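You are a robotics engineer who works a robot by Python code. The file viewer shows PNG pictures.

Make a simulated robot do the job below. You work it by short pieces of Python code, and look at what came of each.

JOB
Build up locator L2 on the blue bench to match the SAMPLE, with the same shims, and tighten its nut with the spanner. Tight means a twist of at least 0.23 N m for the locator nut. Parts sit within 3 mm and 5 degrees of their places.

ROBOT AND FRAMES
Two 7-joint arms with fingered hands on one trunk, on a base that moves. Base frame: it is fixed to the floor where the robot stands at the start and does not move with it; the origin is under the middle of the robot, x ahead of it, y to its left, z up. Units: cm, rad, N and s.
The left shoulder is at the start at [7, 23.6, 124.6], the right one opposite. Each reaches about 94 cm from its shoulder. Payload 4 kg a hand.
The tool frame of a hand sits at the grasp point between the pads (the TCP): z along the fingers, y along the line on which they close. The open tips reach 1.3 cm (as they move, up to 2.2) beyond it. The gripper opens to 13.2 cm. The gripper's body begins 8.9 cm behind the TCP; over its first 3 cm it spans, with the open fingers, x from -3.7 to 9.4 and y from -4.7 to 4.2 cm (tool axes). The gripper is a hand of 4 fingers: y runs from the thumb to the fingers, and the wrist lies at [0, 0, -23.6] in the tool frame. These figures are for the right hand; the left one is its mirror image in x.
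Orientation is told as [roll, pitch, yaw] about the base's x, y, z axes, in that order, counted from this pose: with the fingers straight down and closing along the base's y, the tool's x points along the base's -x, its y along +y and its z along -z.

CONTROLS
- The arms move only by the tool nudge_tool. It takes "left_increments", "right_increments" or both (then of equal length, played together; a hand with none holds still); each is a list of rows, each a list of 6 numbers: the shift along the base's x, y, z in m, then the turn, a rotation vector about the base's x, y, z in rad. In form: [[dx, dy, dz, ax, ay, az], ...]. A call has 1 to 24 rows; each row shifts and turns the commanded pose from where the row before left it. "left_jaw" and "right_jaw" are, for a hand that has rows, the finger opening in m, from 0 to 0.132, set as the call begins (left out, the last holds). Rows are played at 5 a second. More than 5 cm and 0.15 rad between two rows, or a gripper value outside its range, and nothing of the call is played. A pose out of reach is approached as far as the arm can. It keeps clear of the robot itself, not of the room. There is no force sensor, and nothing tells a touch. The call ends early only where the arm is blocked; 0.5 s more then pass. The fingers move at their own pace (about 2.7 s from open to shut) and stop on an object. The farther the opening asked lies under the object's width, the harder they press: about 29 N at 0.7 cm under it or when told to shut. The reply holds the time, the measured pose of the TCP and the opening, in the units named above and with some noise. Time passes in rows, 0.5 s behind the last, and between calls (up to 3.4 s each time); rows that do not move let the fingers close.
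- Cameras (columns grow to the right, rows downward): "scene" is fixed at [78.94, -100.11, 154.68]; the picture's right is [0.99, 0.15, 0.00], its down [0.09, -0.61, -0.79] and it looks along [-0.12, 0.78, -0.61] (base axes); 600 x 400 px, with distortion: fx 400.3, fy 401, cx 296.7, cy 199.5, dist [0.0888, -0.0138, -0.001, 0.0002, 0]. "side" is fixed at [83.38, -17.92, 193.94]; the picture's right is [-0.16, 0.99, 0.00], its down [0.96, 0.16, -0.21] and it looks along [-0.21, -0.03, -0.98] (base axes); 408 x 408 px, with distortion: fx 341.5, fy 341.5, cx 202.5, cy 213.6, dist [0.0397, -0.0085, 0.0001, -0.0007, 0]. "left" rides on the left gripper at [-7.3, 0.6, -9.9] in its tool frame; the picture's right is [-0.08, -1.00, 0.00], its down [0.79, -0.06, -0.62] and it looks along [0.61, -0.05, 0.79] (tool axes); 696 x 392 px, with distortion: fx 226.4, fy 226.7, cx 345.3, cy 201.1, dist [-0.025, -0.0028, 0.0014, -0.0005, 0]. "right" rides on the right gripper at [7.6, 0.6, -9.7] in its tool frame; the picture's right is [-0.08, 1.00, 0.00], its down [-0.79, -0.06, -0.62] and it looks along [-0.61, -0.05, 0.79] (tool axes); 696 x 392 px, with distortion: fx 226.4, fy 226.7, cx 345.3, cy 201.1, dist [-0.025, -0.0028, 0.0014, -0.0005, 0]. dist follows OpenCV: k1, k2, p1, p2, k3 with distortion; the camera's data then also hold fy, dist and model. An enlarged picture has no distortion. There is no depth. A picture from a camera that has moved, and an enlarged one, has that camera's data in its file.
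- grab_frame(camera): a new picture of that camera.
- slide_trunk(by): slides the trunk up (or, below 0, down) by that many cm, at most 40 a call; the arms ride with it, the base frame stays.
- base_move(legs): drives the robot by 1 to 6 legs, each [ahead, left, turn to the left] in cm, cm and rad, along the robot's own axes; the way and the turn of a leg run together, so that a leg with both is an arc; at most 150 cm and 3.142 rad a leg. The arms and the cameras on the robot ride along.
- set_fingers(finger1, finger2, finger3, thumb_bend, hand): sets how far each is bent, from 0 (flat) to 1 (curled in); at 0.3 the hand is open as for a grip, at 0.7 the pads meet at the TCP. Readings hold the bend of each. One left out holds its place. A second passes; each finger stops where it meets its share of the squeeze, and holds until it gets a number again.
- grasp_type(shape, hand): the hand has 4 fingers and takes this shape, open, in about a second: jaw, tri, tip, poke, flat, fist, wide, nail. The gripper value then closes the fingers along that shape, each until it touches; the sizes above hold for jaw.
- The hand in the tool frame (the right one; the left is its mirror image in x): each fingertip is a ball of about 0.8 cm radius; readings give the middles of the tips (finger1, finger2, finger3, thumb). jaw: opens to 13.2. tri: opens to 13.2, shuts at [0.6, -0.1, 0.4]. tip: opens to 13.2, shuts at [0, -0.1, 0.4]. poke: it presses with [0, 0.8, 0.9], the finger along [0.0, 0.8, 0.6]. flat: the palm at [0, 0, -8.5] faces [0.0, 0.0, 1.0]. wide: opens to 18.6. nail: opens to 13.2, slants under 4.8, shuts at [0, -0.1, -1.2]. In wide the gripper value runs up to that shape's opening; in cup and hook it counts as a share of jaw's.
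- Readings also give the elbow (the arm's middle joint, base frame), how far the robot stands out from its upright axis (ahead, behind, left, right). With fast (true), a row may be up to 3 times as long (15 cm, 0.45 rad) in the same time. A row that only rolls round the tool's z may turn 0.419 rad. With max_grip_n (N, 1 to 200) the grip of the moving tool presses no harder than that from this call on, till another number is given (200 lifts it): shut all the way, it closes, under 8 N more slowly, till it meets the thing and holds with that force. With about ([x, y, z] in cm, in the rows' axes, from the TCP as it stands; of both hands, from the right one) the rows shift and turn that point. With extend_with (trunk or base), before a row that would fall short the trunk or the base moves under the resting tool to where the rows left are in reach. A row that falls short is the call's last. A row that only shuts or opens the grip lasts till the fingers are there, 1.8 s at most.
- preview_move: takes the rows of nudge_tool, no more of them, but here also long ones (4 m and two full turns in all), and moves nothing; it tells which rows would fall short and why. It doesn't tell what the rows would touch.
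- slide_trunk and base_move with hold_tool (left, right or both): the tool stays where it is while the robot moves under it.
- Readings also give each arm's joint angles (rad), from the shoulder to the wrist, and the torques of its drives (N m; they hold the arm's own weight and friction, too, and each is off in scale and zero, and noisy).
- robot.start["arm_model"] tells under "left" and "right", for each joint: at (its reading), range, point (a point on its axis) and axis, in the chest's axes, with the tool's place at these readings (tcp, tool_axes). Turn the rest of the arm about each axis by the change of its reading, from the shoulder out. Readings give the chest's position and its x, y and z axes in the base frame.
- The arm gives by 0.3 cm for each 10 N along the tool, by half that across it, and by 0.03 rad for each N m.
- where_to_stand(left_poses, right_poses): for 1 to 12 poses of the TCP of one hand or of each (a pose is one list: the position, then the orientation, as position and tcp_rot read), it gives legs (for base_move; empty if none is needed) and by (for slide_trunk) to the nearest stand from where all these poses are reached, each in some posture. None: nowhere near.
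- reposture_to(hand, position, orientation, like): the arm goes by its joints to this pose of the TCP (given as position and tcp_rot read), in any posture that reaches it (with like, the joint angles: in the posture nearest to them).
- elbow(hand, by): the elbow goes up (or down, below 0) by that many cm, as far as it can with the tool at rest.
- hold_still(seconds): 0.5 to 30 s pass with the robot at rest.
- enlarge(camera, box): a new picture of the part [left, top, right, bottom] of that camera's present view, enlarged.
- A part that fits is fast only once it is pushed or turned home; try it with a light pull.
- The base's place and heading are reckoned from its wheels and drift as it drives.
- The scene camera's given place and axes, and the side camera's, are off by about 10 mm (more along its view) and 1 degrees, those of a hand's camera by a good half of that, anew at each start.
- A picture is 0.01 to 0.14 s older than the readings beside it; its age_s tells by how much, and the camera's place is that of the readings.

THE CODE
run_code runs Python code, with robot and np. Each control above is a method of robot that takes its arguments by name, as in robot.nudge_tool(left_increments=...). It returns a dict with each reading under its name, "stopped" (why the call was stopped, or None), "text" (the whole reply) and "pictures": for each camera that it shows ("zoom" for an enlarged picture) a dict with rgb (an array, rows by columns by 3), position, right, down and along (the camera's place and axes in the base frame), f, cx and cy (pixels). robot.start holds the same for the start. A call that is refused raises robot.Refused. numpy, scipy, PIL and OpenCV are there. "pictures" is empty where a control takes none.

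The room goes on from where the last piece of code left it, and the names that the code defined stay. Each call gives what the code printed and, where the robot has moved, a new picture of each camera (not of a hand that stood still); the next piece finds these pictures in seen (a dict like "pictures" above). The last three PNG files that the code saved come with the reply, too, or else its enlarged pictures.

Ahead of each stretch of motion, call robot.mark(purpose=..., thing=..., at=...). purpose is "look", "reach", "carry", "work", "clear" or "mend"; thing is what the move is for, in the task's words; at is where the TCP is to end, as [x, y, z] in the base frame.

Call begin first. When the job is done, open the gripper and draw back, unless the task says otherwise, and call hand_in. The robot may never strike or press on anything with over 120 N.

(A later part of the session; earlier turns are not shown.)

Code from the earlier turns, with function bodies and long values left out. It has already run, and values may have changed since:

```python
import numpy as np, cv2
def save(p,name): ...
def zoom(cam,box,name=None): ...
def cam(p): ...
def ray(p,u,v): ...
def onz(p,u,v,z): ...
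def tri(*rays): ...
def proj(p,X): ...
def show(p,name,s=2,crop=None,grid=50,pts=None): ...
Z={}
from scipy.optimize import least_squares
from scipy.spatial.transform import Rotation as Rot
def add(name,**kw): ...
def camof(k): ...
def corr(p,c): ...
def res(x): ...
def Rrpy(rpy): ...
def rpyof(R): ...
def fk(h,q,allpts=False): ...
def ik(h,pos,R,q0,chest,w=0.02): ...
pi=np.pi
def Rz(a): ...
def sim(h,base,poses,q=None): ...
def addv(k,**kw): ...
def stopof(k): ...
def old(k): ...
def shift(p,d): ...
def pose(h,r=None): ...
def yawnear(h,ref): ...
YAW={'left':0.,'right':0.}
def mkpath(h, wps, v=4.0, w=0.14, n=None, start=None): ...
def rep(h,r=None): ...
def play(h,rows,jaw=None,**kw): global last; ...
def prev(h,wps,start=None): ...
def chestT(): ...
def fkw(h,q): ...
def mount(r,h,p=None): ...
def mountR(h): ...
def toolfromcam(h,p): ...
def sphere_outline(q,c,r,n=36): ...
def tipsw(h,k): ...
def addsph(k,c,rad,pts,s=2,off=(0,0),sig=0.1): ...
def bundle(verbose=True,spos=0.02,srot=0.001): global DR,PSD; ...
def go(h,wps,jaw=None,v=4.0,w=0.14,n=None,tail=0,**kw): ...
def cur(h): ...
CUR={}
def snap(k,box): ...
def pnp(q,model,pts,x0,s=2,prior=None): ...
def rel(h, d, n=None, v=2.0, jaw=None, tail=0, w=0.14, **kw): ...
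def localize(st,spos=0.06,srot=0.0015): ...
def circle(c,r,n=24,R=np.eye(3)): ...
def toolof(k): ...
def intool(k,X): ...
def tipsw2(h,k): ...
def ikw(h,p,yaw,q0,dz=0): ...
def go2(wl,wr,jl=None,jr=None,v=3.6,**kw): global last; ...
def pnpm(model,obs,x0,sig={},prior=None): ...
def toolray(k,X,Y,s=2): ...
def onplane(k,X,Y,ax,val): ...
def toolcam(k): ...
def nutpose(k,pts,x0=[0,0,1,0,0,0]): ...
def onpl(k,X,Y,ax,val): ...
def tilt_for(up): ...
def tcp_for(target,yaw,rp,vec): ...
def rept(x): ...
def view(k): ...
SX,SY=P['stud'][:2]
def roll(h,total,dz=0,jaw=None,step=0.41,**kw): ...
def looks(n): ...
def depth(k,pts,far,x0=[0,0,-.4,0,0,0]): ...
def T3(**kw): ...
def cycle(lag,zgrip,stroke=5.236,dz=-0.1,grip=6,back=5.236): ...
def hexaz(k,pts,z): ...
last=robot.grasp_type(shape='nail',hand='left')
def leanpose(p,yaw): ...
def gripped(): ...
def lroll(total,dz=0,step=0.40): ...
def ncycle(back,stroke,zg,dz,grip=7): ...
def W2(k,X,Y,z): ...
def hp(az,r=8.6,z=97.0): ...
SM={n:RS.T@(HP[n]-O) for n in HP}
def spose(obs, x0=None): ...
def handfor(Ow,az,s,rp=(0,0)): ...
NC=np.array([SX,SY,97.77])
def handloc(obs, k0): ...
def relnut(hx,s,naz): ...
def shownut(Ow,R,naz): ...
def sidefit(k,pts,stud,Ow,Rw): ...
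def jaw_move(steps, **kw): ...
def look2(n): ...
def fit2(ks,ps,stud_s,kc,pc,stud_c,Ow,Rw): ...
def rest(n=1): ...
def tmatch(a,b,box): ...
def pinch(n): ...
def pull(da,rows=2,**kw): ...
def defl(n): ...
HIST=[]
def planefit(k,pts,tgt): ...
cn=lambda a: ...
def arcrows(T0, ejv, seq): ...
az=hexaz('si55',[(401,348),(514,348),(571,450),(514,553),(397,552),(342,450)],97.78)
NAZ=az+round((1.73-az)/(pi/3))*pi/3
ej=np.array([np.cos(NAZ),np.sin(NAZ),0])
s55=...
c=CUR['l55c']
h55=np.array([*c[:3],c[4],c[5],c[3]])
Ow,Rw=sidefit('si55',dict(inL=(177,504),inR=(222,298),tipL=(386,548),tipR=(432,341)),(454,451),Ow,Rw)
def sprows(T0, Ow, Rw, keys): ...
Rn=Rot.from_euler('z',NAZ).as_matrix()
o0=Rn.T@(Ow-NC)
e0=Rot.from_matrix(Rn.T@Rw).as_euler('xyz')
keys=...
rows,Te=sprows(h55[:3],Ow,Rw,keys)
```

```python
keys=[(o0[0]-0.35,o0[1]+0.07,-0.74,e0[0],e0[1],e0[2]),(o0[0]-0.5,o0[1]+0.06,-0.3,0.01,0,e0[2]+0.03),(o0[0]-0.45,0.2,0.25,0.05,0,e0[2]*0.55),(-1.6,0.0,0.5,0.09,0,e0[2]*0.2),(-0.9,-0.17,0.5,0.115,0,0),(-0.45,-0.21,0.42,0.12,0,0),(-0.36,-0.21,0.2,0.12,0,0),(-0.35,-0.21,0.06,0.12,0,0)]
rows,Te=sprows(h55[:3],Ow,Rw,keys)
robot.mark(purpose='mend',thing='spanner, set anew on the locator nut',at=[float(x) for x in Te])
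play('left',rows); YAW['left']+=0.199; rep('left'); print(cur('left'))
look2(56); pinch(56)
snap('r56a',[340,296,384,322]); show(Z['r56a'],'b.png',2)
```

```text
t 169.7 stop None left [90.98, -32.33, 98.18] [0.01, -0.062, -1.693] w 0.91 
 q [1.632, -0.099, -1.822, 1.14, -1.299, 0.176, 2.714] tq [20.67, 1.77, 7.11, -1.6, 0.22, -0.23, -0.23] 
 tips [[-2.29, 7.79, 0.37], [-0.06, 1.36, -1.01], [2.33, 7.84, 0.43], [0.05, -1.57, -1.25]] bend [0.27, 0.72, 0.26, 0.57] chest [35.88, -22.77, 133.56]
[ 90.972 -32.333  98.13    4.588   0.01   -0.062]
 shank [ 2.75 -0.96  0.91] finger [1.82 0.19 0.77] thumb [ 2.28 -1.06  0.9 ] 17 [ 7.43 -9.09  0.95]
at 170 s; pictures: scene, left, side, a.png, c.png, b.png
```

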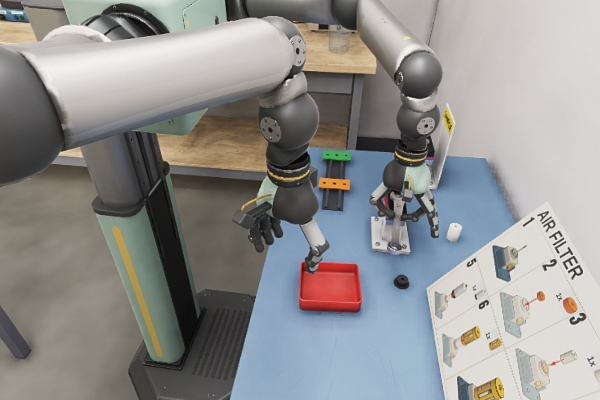

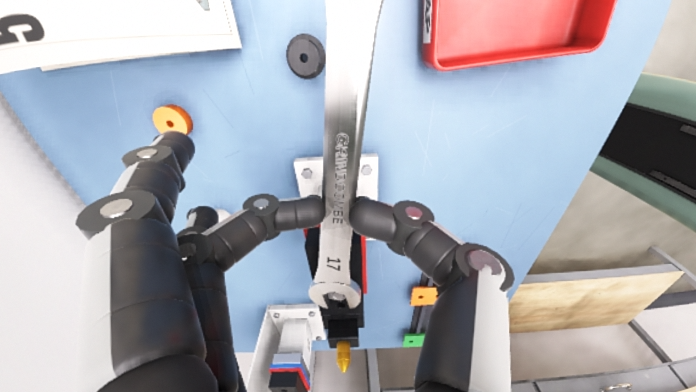

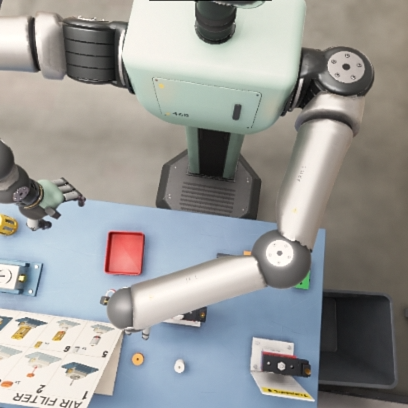

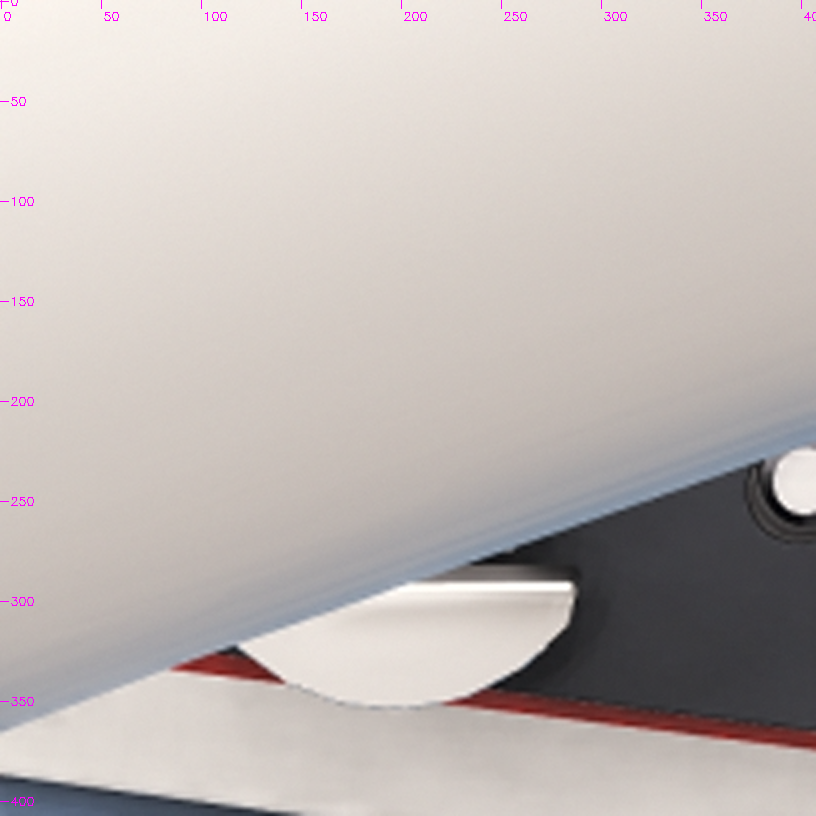

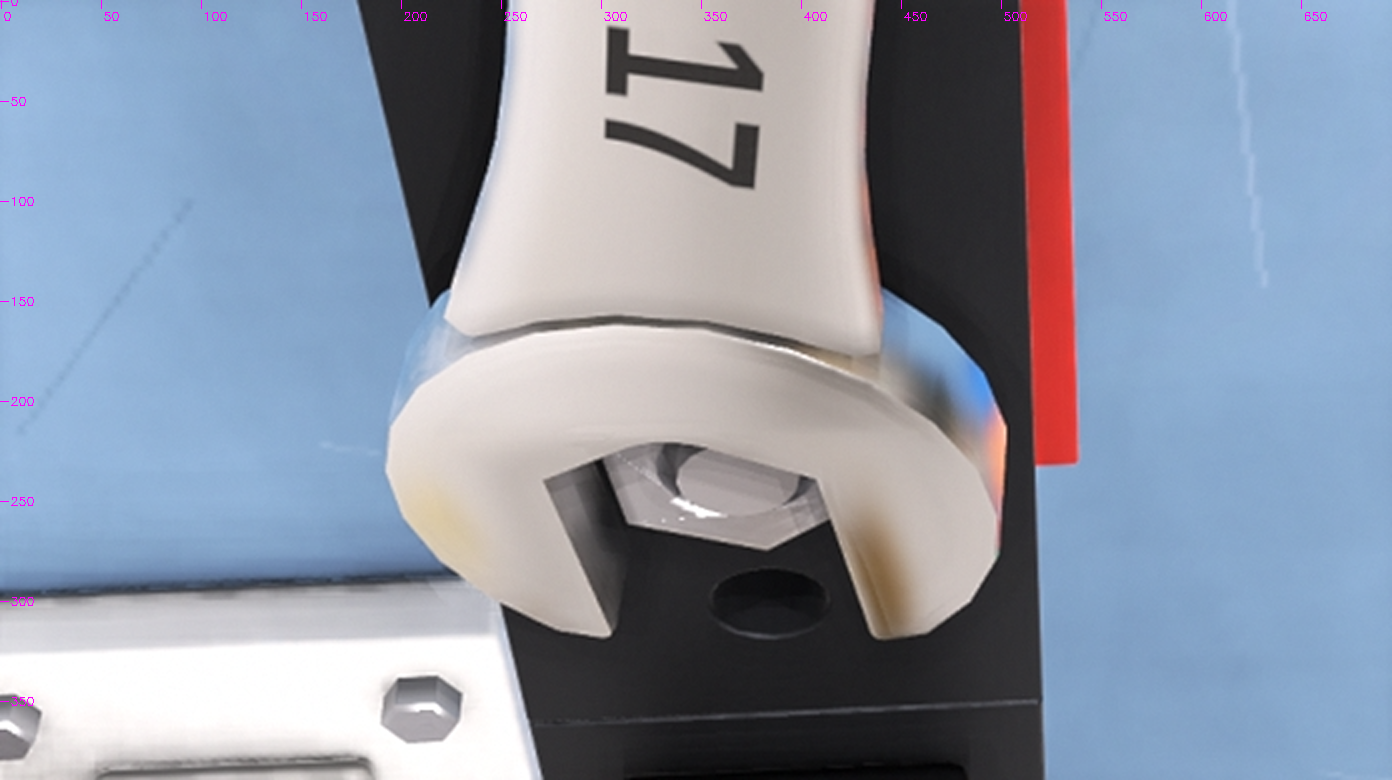

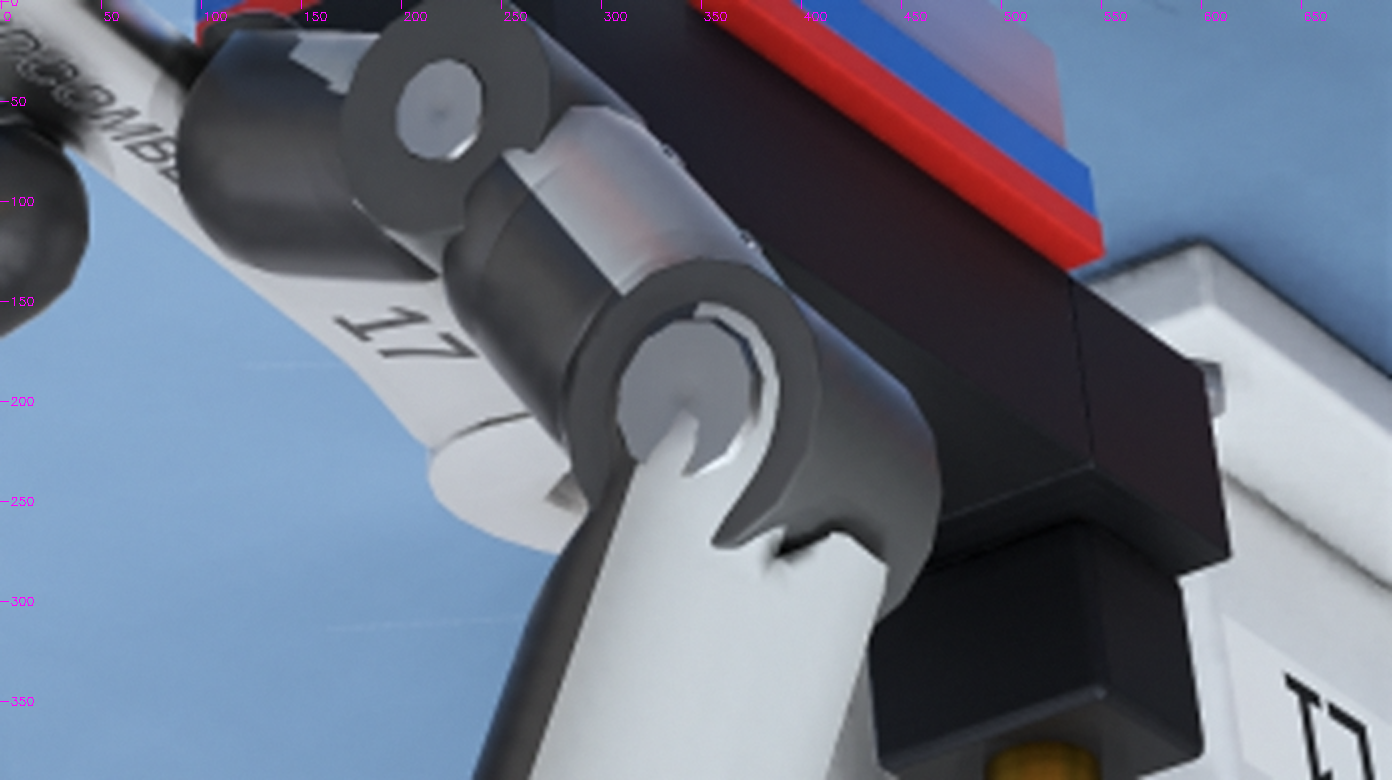

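```python
show(Z['sc56'],'a.png',2); show(Z['l56a'],'b.png',2)
o56={'tipL':(611,633),'inL':(543,480),'thr':(667,442),'inR':(816,479),'tipR':(872,633)}
s56=spose({'l56b':o56,'l56a':dict(E0=(621,677),E1=(720,689))})
def joint(kh,oh,nh,ks,ps,s):
    # spanner and nut seen by the hand camera, spanner by the side camera
    c=CUR[kh]; Rh=Rot.from_euler('xyz',[c[4],c[5],c[3]]).as_matrix(); Rw=Rh@Rot.from_euler('xyz',s[3:]).as_matrix(); q=toolcam(kh)
    qs=dict(view(ks)); e=(np.array([454,451])+.5)/2-.5-proj(qs,[SX,SY,97.86])[0]; qs['cx']+=e[0]; qs['cy']+=e[1]
    NP={'stud':np.array([SX,SY,97.87])}; NP.update({'c%d'%i:np.array([SX+.975*np.cos(NAZ+i*pi/3),SY+.975*np.sin(NAZ+i*pi/3),97.78]) for i in range(-2,4)})
    U=lambda p:(np.array(list(p.values()),float)+.5)/2-.5
    def f(x):
        O,T=x[:3],x[3:6]; M=lambda p:np.array([SM[n] for n in p])@Rw.T+O
        return np.concatenate([(proj(q,(M(oh)-T)@Rh)-U(oh)).ravel(),(proj(q,(np.array([NP[n] for n in nh])-T)@Rh)-U(nh)).ravel(),(proj(qs,M(ps))-U(ps)).ravel(),(T-c[:3])/.1])
    r=least_squares(f,np.r_[c[:3]+Rh@s[:3],c[:3]]); print(' res',np.round(r.fun,1)); return (*shownut(r.x[:3],Rw,NAZ),r.x[3:])
Ow,Rw,T=joint('l56b',o56,{'stud':(737,480),'c0':(768,549),'c-1':(628,523)},'si56',dict(tipL=(573,583)),s56)
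```

```text
spose [-8.851 -0.509  0.071  0.108 -0.033  3.42 ] sd [0.078 0.007 0.041 0.006 0.005 0.001] maxres 3.690748237111521 up [0.002 0.113 0.994]
 res [-1.2 -0.1 -0.8 -0.2  3.   0.1 -0.2 -0.5 -0.   0.5 -0.2 -0.6 -0.6  0.4 -0.   0.3 -0.1  1.1 -0.3 -0.4  0.2]
 rpy [0.116 0.029 1.725] O [-0.321 -0.129 -0.062] L low [ 0.124 -1.009 -0.178] R low [0.133 0.749 0.027]
at 170 s; pictures: a.png, b.png
```

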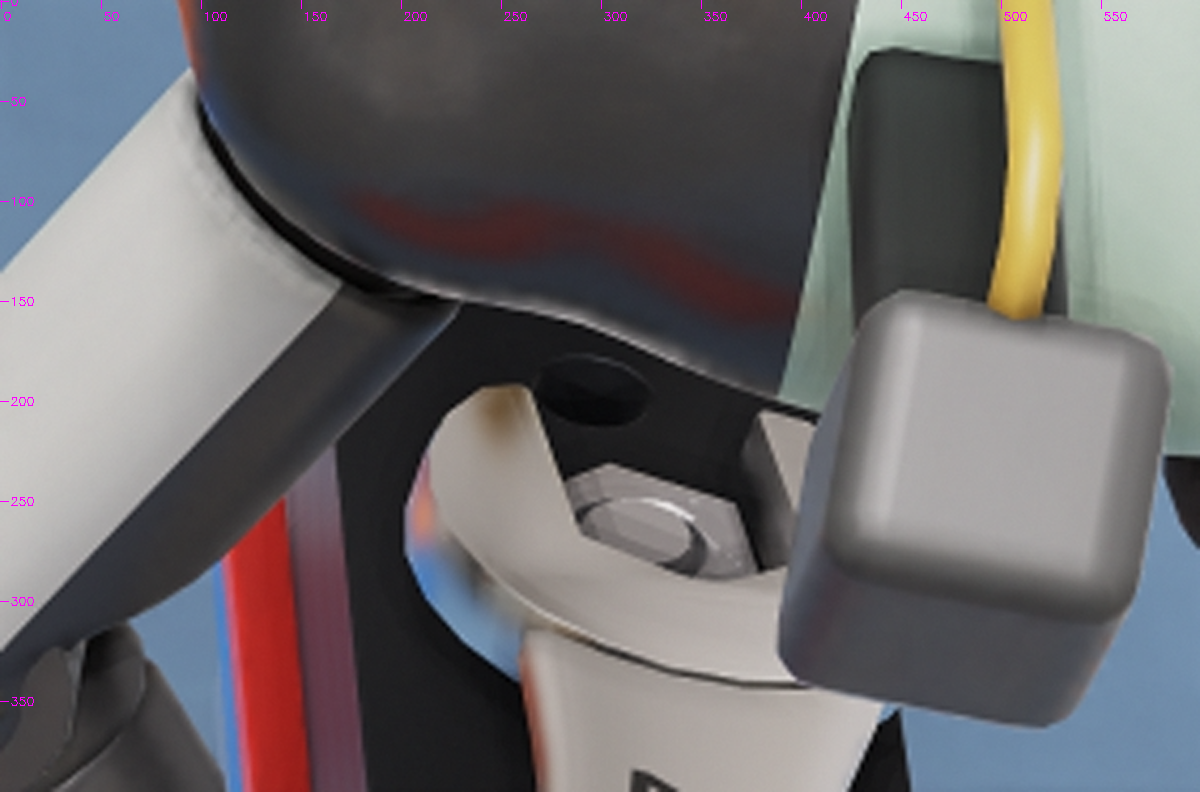

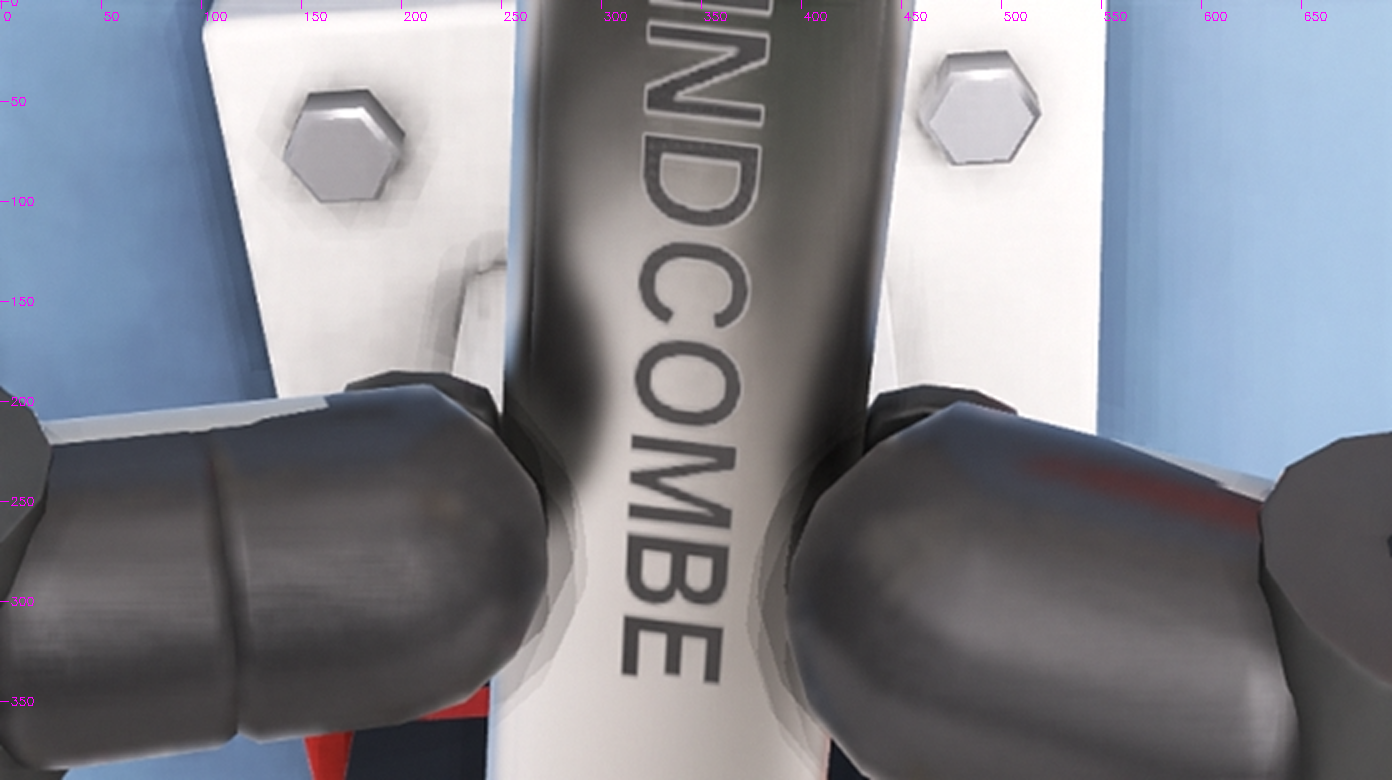

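```python
Rn=Rot.from_euler('z',NAZ).as_matrix(); o0=Rn.T@(Ow-NC); e0=Rot.from_matrix(Rn.T@Rw).as_euler('xyz'); print(o0,e0)
keys=[(-0.30,0.0,-0.05,0.116,0.029,0),(-0.28,0.10,-0.07,0.116,0.029,0),(-0.27,0.11,-0.16,0.116,0.029,0),(-0.25,0.11,-0.32,0.112,0.028,0),(-0.23,0.08,-0.48,0.09,0.025,0),(-0.20,0.06,-0.64,0.06,0.022,0),(-0.17,0.05,-0.79,0.025,0.018,0),(-0.15,0.05,-0.90,0.0,0.015,0),(-0.14,0.05,-0.95,-0.008,0.014,0)]
rows,Te=sprows(T,Ow,Rw,keys); print(T,Te)
robot.mark(purpose='mend',thing='spanner, set anew on the locator nut',at=[float(x) for x in Te])
play('left',rows); rep('left'); print(cur('left'))
look2(57); pinch(57)
```

```text
[-0.321 -0.129 -0.062] [ 0.116  0.029 -0.001]
[ 90.942 -32.375  98.15 ] [ 90.742 -32.235  96.891]
t 171.9 stop None left [90.83, -32.31, 96.73] [0.118, -0.011, -1.691] w 0.91 
 q [1.628, -0.096, -1.857, 1.25, -1.26, 0.033, 2.82] tq [19.28, 1.31, 7.37, -1.88, 0.18, -0.42, -0.15] 
 tips [[-2.29, 7.79, 0.37], [-0.06, 1.36, -1.01], [2.33, 7.84, 0.43], [0.05, -1.57, -1.25]] bend [0.27, 0.72, 0.26, 0.57] chest [35.85, -22.68, 133.85]
[ 90.813 -32.324  96.753   4.592   0.12   -0.011]
 shank [ 2.9  -1.57  0.85] finger [-0.08  1.04  0.78] thumb [-39.85 -14.27   0.89] 17 [4.11 2.37 0.96]
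at 172 s; pictures: scene, left, side, a.png, b.png, c.png
```

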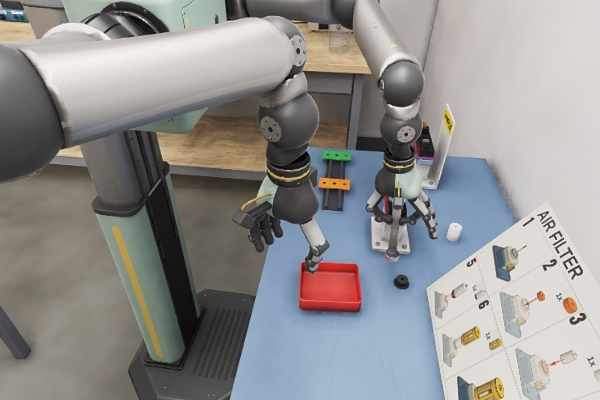

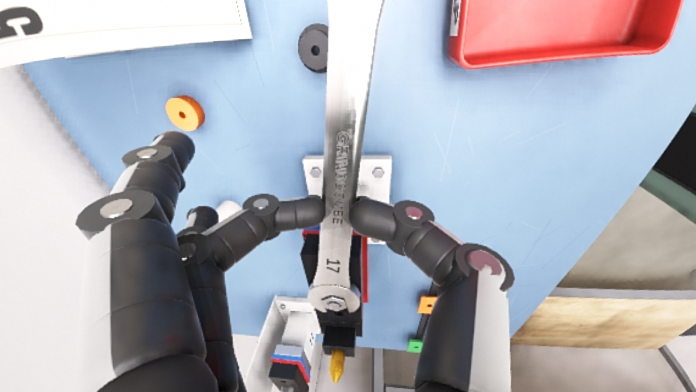

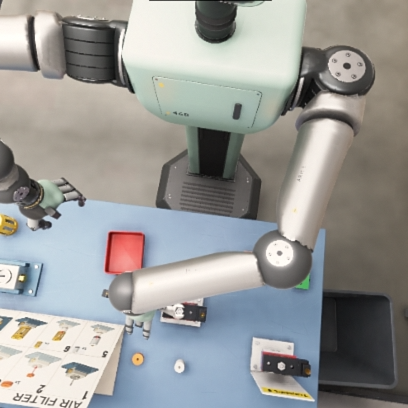

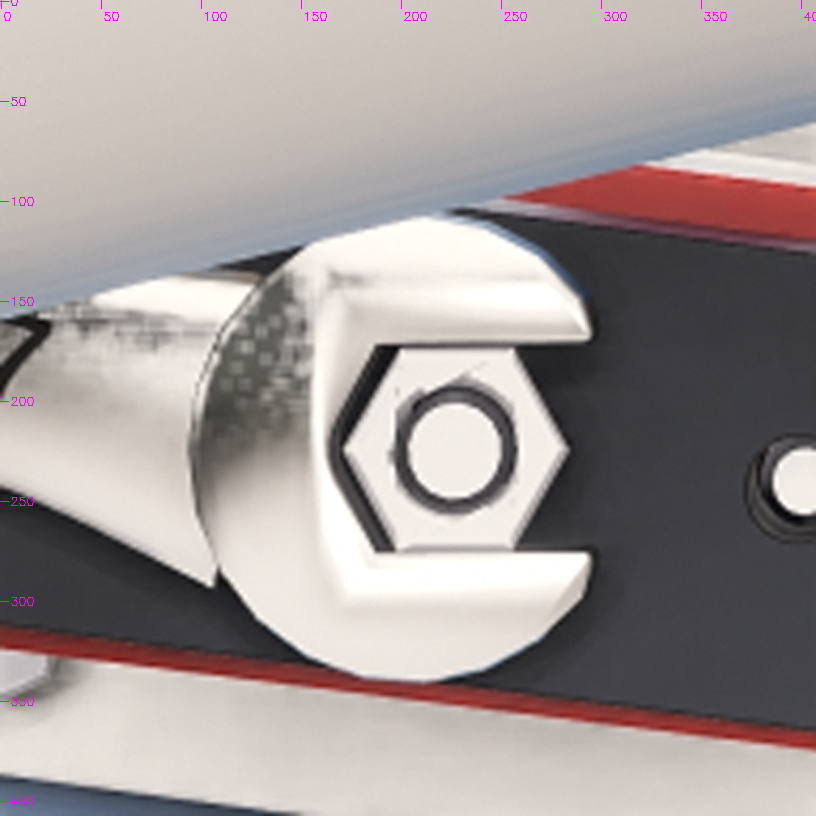

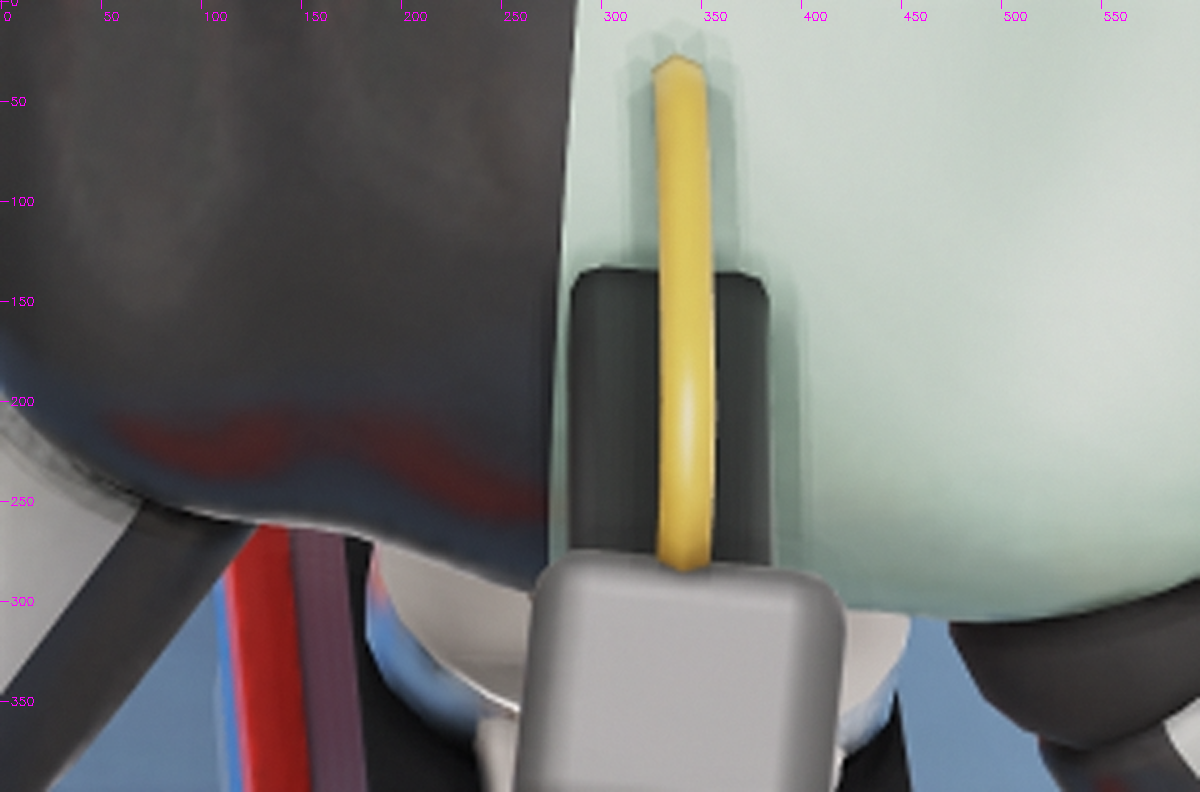

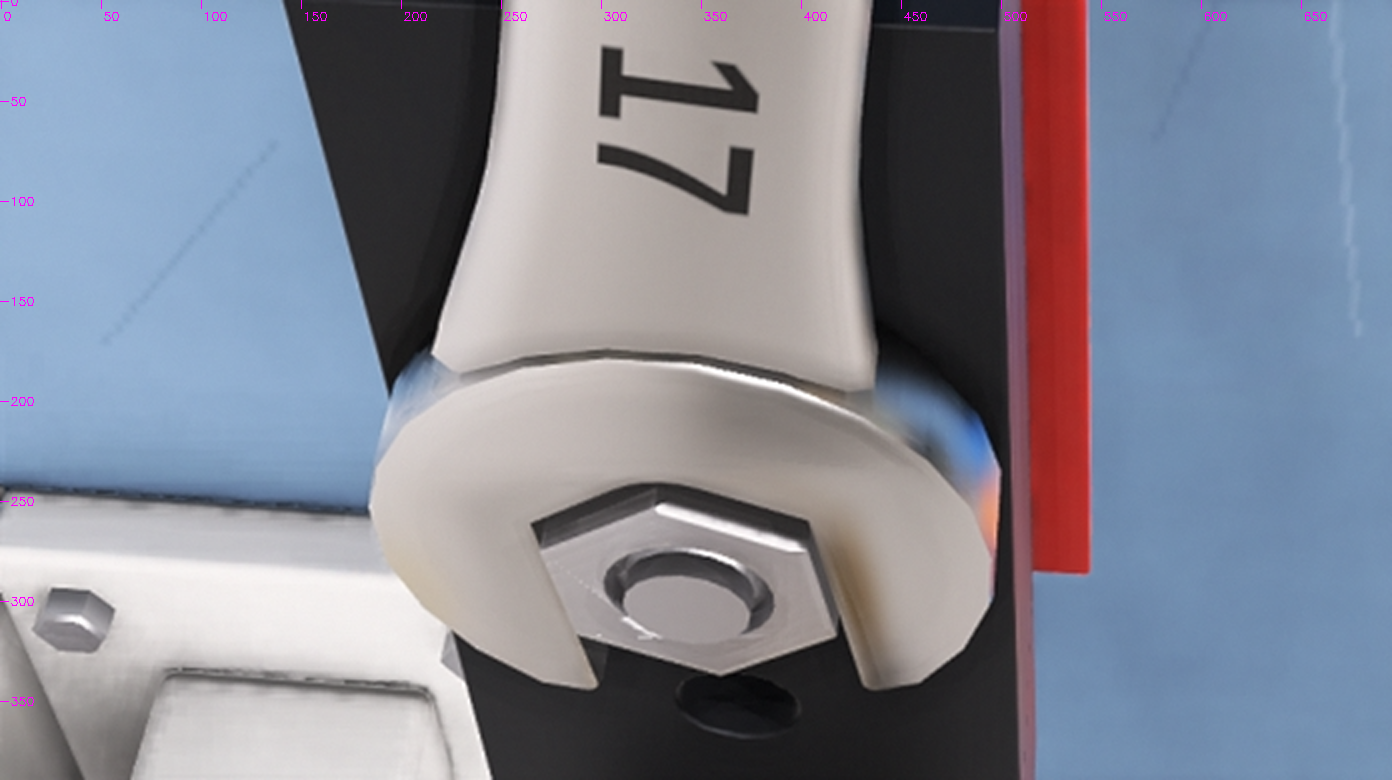

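```python
c=CUR['l57b']; AB0=np.array([SX,SY,97.0])-c[:3]; AB0[:2]*=(1-0.08/9); Y0=YAW['left']; print(AB0,Y0)
def defl(n,ref='l57a'):
    snap('l%da'%n,[275,160,405,233]); b=Z['l%da'%n]
    return tmatch(Z[ref],b,(303,215,372,350)),tmatch(Z[ref],b,(190,225,275,350))
robot.mark(purpose='work',thing='locator nut, with the spanner',at=[float(SX+8.85*np.cos(3.4)),float(SY+8.85*np.sin(3.4)),96.8])
N=58; first=True
while YAW['left']>3.3:
    if first: pull(0.3,4); first=False
    else: pull(0.10,2)
    d,d2=defl(N); HIST.append((YAW['left'],d,last['left_joint torques'],last['left_joint angles'])); print('   defl',d,d2)
    if last['stopped'] or abs(d[0])>3.0 or abs(d[1])>5 or d[2]<0.7: break
look2(N)
```

```text
[0.534 8.934 0.247] 4.582900335506065
t 173.1 None cmd 4.283 [ 88.183 -31.691  96.763   4.288   0.123  -0.008] r 8.961 az-cmd 0.068 tq [18.24, 1.62, 7.89, -0.86, 0.3, 0.15, -0.15] tips [-0.06, 1.36, -1.01] [0.05, -1.57, -1.25]
   defl [-1.37  0.03  0.95] [-0.94 -0.29  0.99]
t 173.8 None cmd 4.183 [ 87.214 -31.355  96.821   4.192   0.118  -0.007] r 9.048 az-cmd 0.0545 tq [18.49, 1.77, 7.88, -0.77, 0.3, 0.29, -0.13] tips [-0.06, 1.36, -1.01] [0.05, -1.57, -1.25]
   defl [-2.07  0.09  0.94] [-1.11 -0.62  0.98]
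t 174.6 None cmd 4.083 [ 86.433 -30.948  96.692   4.09    0.119  -0.008] r 9.085 az-cmd 0.0574 tq [18.0, 2.38, 7.78, -0.99, 0.22, 0.06, -0.02] tips [-0.06, 1.36, -1.01] [0.05, -1.57, -1.25]
   defl [-1.59  0.01  0.93] [-1.02 -0.28  0.98]
t 175.4 None cmd 3.983 [ 85.659 -30.363  96.774   3.991   0.122  -0.013] r 9.064 az-cmd 0.0504 tq [18.35, 2.71, 7.8, -1.55, -0.16, 0.02, -0.12] tips [-0.06, 1.36, -1.01] [0.05, -1.57, -1.25]
   defl [-2.11 -0.21  0.92] [-1.07 -0.71  0.98]
t 176.2 None cmd 3.883 [ 85.028 -29.797  96.769   3.892   0.12   -0.008] r 9.059 az-cmd 0.0569 tq [18.66, 3.96, 6.68, -1.11, -0.52, -0.29, -0.11] tips [-0.06, 1.36, -1.01] [0.05, -1.57, -1.25]
   defl [-1.6  -0.3   0.91] [-1.02 -0.37  0.97]
t 177.1 None cmd 3.783 [ 84.459 -29.178  96.724   3.788   0.122  -0.011] r 9.052 az-cmd 0.064 tq [18.98, 3.07, 7.02, -2.14, -0.59, -0.23, -0.14] tips [-0.06, 1.36, -1.01] [0.05, -1.57, -1.25]
   defl [-1.76 -0.44  0.89] [-0.95 -0.53  0.96]
t 177.8 None cmd 3.683 [ 83.954 -28.484  96.705   3.695   0.118  -0.007] r 9.028 az-cmd 0.0691 tq [18.54, 2.51, 6.74, -1.62, -0.43, 0.05, -0.25] tips [-0.06, 1.36, -1.01] [0.05, -1.57, -1.25]
   defl [-1.84 -0.46  0.89] [-1.2  -0.75  0.95]
t 178.4 None cmd 3.583 [ 83.545 -27.75   96.806   3.595   0.124  -0.007] r 8.981 az-cmd 0.0758 tq [17.87, 3.04, 6.67, -1.03, -0.21, 0.15, -0.26] tips [-0.06, 1.36, -1.01] [0.05, -1.57, -1.25]
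   defl [-2.07 -0.46  0.88] [-1.76 -0.4   0.95]
t 179.2 None cmd 3.483 [ 83.127 -26.904  96.791   3.489   0.118  -0.014] r 8.976 az-cmd 0.0707 tq [17.96, 2.11, 7.09, -1.3, -0.51, 0.32, -0.1] tips [-0.06, 1.36, -1.01] [0.05, -1.57, -1.25]
   defl [-2.8  -0.38  0.86] [-2.28 -0.79  0.94]
t 179.9 None cmd 3.383 [ 82.717 -25.966  96.81    3.391   0.123  -0.015] r 9.034 az-cmd 0.0572 tq [17.87, 2.28, 7.3, -0.15, -0.65, 0.49, -0.19] tips [-0.06, 1.36, -1.01] [0.03, -1.51, -1.26]
   defl [-4.31 -0.42  0.87] [-3.88 -0.87  0.95]
at 180 s; pictures: scene, left, side, a.png, b.png, c.png
```

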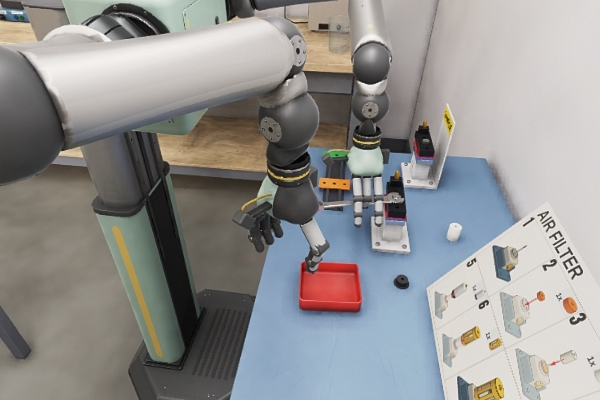

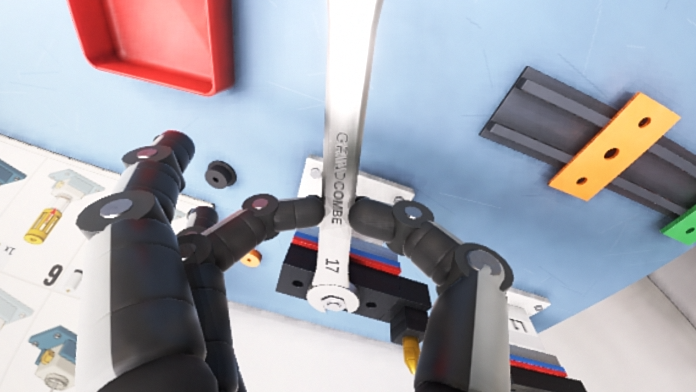

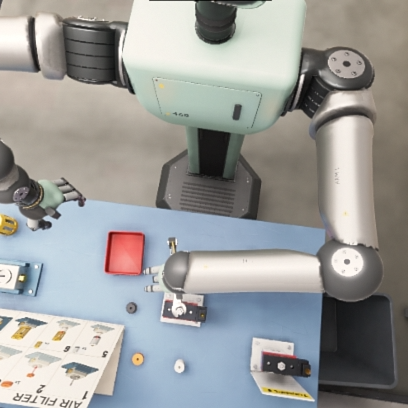

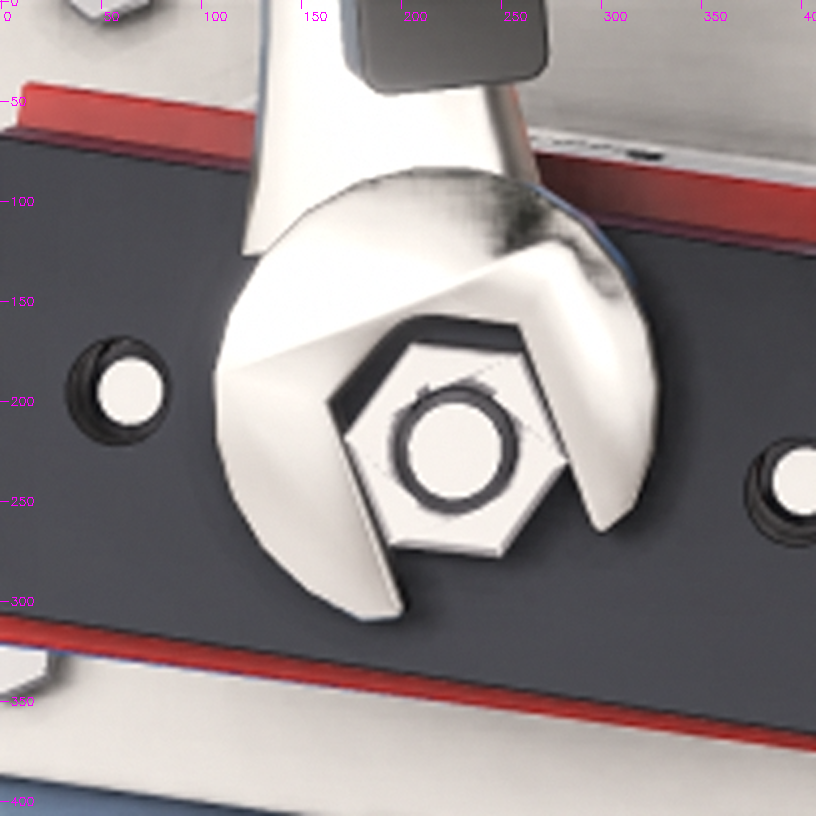

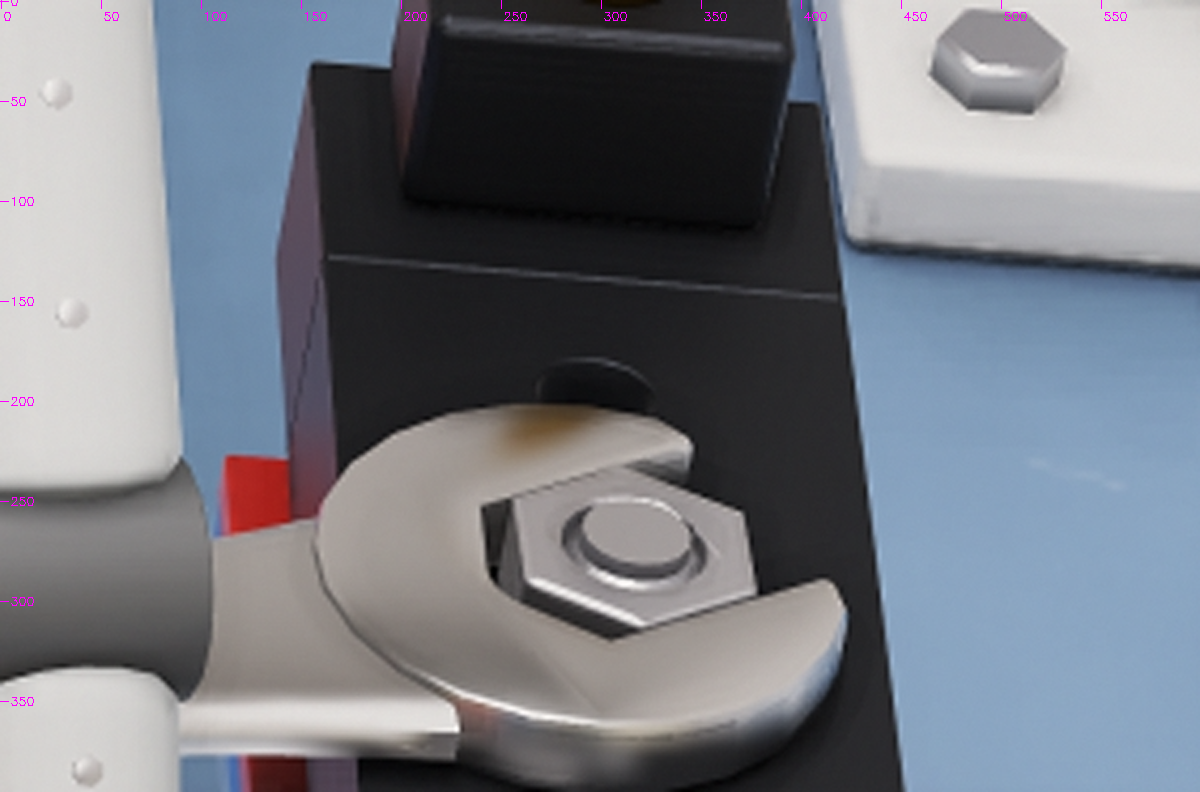

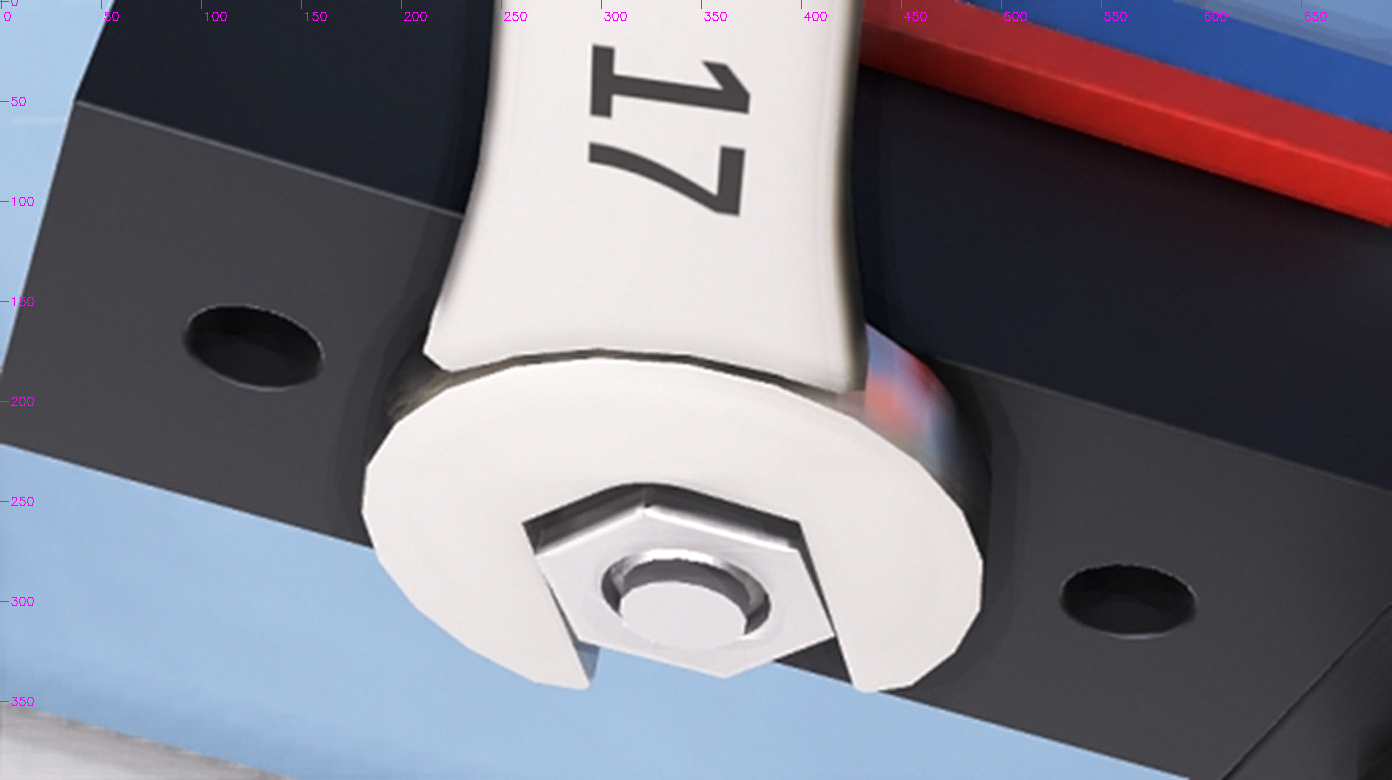

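```python
am=robot.start['arm_model']['left']
def jac(q,A):
    pts=np.array(am['point'],float); ax=np.array(am['axis'],float); tcp=np.array(am['tcp'],float); dq=np.array(q)-am['at']
    for i in range(7):
        R=Rot.from_rotvec(ax[i]/np.linalg.norm(ax[i])*dq[i]).as_matrix()
        pts[i+1:]=(pts[i+1:]-pts[i])@R.T+pts[i]; ax[i+1:]=ax[i+1:]@R.T; tcp=R@(tcp-pts[i])+pts[i]
    return np.array([A@np.cross(ax[i],(tcp-pts[i])/100) for i in range(7)])
A=chestT()[1]
for y,d,tq,q in HIST:
    J=jac(q,A); az=y+0.06; t=np.array([np.sin(az),-np.cos(az),0]); r=np.array([np.cos(az),np.sin(az),0])
    print(round(y,2),d[0],tq,'Jt',np.round(J@t,2),'Jr',np.round(J@r,2))
print(hexaz('si58',[(412,342),(522,353),(569,461),(501,557),(389,546),(344,436)],97.76))
```

```text
3.47 -0.27 [17.93, 2.71, 7.3, -1.73, 0.28, 0.12, -0.12] Jt [-0.14  0.19 -0.4   0.17 -0.28  0.1  -0.  ] Jr [-0.34 -0.37  0.17  0.41  0.13  0.22  0.  ]
3.37 0.58 [17.94, 2.16, 8.11, -2.0, 0.4, -0.26, -0.17] Jt [-0.11  0.22 -0.42  0.13 -0.29  0.08 -0.  ] Jr [-0.35 -0.34  0.12  0.43  0.1   0.22  0.  ]
3.27 0.27 [17.89, 2.55, 7.53, -1.81, 0.41, -0.17, -0.13] Jt [-0.07  0.25 -0.43  0.09 -0.3   0.05 -0.  ] Jr [-0.36 -0.3   0.07  0.45  0.07  0.23  0.  ]
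3.17 -0.49 [18.05, 1.65, 7.2, -1.1, 0.17, 0.28, -0.1] Jt [-0.04  0.27 -0.44  0.04 -0.31  0.03 -0.  ] Jr [-0.36 -0.27  0.02  0.46  0.03  0.24  0.  ]
3.07 0.22 [19.02, 3.04, 7.39, -1.99, 0.48, -0.46, -0.2] Jt [ 0.    0.3  -0.44 -0.01 -0.31 -0.   -0.  ] Jr [-0.37 -0.23 -0.03  0.46 -0.    0.24  0.  ]
2.97 0.46 [18.25, 2.64, 6.88, -1.47, 0.45, -0.16, -0.18] Jt [ 0.04  0.31 -0.44 -0.05 -0.31 -0.02 -0.  ] Jr [-0.36 -0.19 -0.07  0.46 -0.03  0.23  0.  ]
2.87 -0.17 [18.47, 2.05, 7.37, -2.05, 0.24, 0.11, -0.13] Jt [ 0.07  0.32 -0.43 -0.1  -0.3  -0.05 -0.  ] Jr [-0.36 -0.15 -0.12  0.46 -0.07  0.23  0.  ]
2.77 -0.16 [18.48, 2.02, 7.19, -2.84, 0.39, -0.43, -0.16] Jt [ 0.11  0.33 -0.42 -0.15 -0.29 -0.08 -0.  ] Jr [-0.35 -0.11 -0.17  0.44 -0.1   0.22  0.  ]
2.67 0.24 [17.72, 1.43, 7.01, -1.96, 0.16, 0.33, -0.13] Jt [ 0.14  0.33 -0.4  -0.2  -0.27 -0.1  -0.  ] Jr [-0.34 -0.07 -0.21  0.43 -0.14  0.21  0.  ]
2.57 0.32 [18.06, 2.3, 6.9, -2.29, 0.2, 0.1, -0.23] Jt [ 0.17  0.32 -0.39 -0.24 -0.26 -0.12 -0.  ] Jr [-0.32 -0.03 -0.25  0.41 -0.16  0.2   0.  ]
2.47 0.47 [17.69, 1.79, 7.07, -2.83, 0.33, 0.17, -0.22] Jt [ 0.21  0.32 -0.36 -0.28 -0.23 -0.15 -0.  ] Jr [-0.3   0.01 -0.29  0.38 -0.19  0.18  0.  ]
2.37 0.84 [18.63, 1.59, 7.0, -2.67, 0.45, -0.17, -0.19] Jt [ 0.23  0.31 -0.34 -0.31 -0.21 -0.17 -0.  ] Jr [-0.28  0.04 -0.33  0.35 -0.21  0.16  0.  ]
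2.27 0.13 [18.94, 2.93, 6.49, -1.99, 0.09, 0.03, 0.0] Jt [ 0.26  0.32 -0.29 -0.35 -0.17 -0.19 -0.  ] Jr [-0.25  0.09 -0.36  0.3  -0.24  0.14  0.  ]
4.28 -1.37 [18.24, 1.62, 7.89, -0.86, 0.3, 0.15, -0.15] Jt [-0.34 -0.15 -0.11  0.33 -0.14  0.21 -0.  ] Jr [-0.13 -0.51  0.39  0.2   0.28  0.11  0.  ]
4.18 -2.07 [18.49, 1.77, 7.88, -0.77, 0.3, 0.29, -0.13] Jt [-0.33 -0.1  -0.15  0.33 -0.16  0.2  -0.  ] Jr [-0.16 -0.5   0.39  0.22  0.27  0.12  0.  ]
4.08 -1.59 [18.0, 2.38, 7.78, -0.99, 0.22, 0.06, -0.02] Jt [-0.31 -0.05 -0.19  0.31 -0.18  0.19 -0.  ] Jr [-0.19 -0.5   0.37  0.25  0.26  0.14  0.  ]
3.98 -2.11 [18.35, 2.71, 7.8, -1.55, -0.16, 0.02, -0.12] Jt [-0.29 -0.01 -0.24  0.29 -0.2   0.18 -0.  ] Jr [-0.22 -0.49  0.34  0.28  0.24  0.15  0.  ]
3.88 -1.6 [18.66, 3.96, 6.68, -1.11, -0.52, -0.29, -0.11] Jt [-0.27  0.04 -0.27  0.27 -0.22  0.17 -0.  ] Jr [-0.25 -0.48  0.31  0.3   0.22  0.17  0.  ]
3.78 -1.76 [18.98, 3.07, 7.02, -2.14, -0.59, -0.23, -0.14] Jt [-0.24  0.09 -0.31  0.25 -0.24  0.15 -0.  ] Jr [-0.28 -0.46  0.28  0.33  0.2   0.18  0.  ]
3.68 -1.84 [18.54, 2.51, 6.74, -1.62, -0.43, 0.05, -0.25] Jt [-0.21  0.12 -0.34  0.23 -0.25  0.14 -0.  ] Jr [-0.3  -0.44  0.25  0.35  0.18  0.19  0.  ]
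3.58 -2.07 [17.87, 3.04, 6.67, -1.03, -0.21, 0.15, -0.26] Jt [-0.18  0.16 -0.37  0.19 -0.27  0.12 -0.  ] Jr [-0.32 -0.41  0.21  0.38  0.16  0.2   0.  ]
3.48 -2.8 [17.96, 2.11, 7.09, -1.3, -0.51, 0.32, -0.1] Jt [-0.15  0.2  -0.39  0.16 -0.28  0.1  -0.  ] Jr [-0.34 -0.38  0.16  0.4   0.13  0.22  0.  ]
3.38 -4.31 [17.87, 2.28, 7.3, -0.15, -0.65, 0.49, -0.19] Jt [-0.11  0.23 -0.41  0.12 -0.3   0.07 -0.  ] Jr [-0.35 -0.35  0.11  0.42  0.1   0.22  0.  ]
 centre [ 91.341 -23.296  97.76 ] r 0.9817315963945451 corner az -0.4698239938793569 -26.918931963267372
-0.4698239938793569
at 180 s; pictures: none, as the robot has not moved
```

```python
FREE={round(y,2):np.array(tq) for y,d,tq,q in HIST[:13]}
base=np.mean([np.array(h[2]) for h in HIST[:8]],0); print('base',base)
def force():
    J=jac(last['left_joint angles'],A); az=YAW['left']+0.06; t=np.array([np.sin(az),-np.cos(az),0]); r=np.array([np.cos(az),np.sin(az),0])
    sg=np.array([.6,.8,.6,.6,.4,.35]); M=np.stack([J@t,J@r],1)[:6]/sg[:,None]; b=(np.array(last['left_joint torques'])-base)[:6]/sg
    return np.linalg.lstsq(M,b,rcond=None)[0]
print('F now',force())
N=59
for i in range(3):
    pull(0.08,2); d,d2=defl(N); F=force(); HIST.append((YAW['left'],d,last['left_joint torques'],last['left_joint angles'])); print('   defl',d,d2,'F',F)
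    if last['stopped'] or abs(d[0])>14 or abs(d[1])>6 or d[2]<0.7 or F[0]>5.5: break
look2(N); show(Z['l%da'%N],'b.png',2)
```

```text
base [18.254  2.353  7.371 -1.874  0.352 -0.121 -0.149]
F now [2.535 1.995]
t 180.8 None cmd 3.303 [ 82.668 -25.456  96.777   3.315   0.12   -0.012] r 8.945 az-cmd 0.081 tq [17.96, 2.74, 5.71, -0.74, -0.68, 0.15, -0.24] tips [-0.04, 1.35, -1.03] [0.03, -1.51, -1.26]
   defl [-4.31 -0.32  0.86] [-4.23 -1.3   0.95] F [3.723 0.866]
t 181.4 None cmd 3.223 [ 82.509 -24.908  96.765   3.237   0.122  -0.014] r 8.986 az-cmd 0.0975 tq [18.26, 3.31, 6.28, -1.19, -0.84, 0.47, -0.27] tips [-0.04, 1.35, -1.03] [0.03, -1.51, -1.26]
   defl [-5.06 -0.11  0.85] [-5.09 -1.37  0.95] F [3.492 0.836]
t 182.1 None cmd 3.143 [ 82.356 -24.117  96.892   3.157   0.122  -0.015] r 9.032 az-cmd 0.0883 tq [18.12, 4.16, 5.9, -1.25, -1.22, 0.23, -0.31] tips [-0.04, 1.35, -1.03] [0.03, -1.51, -1.26]
   defl [-7.53 -0.64  0.83] [-7.9  -1.49  0.95] F [4.598 0.637]
at 182 s; pictures: scene, left, side, a.png, c.png, b.png
```

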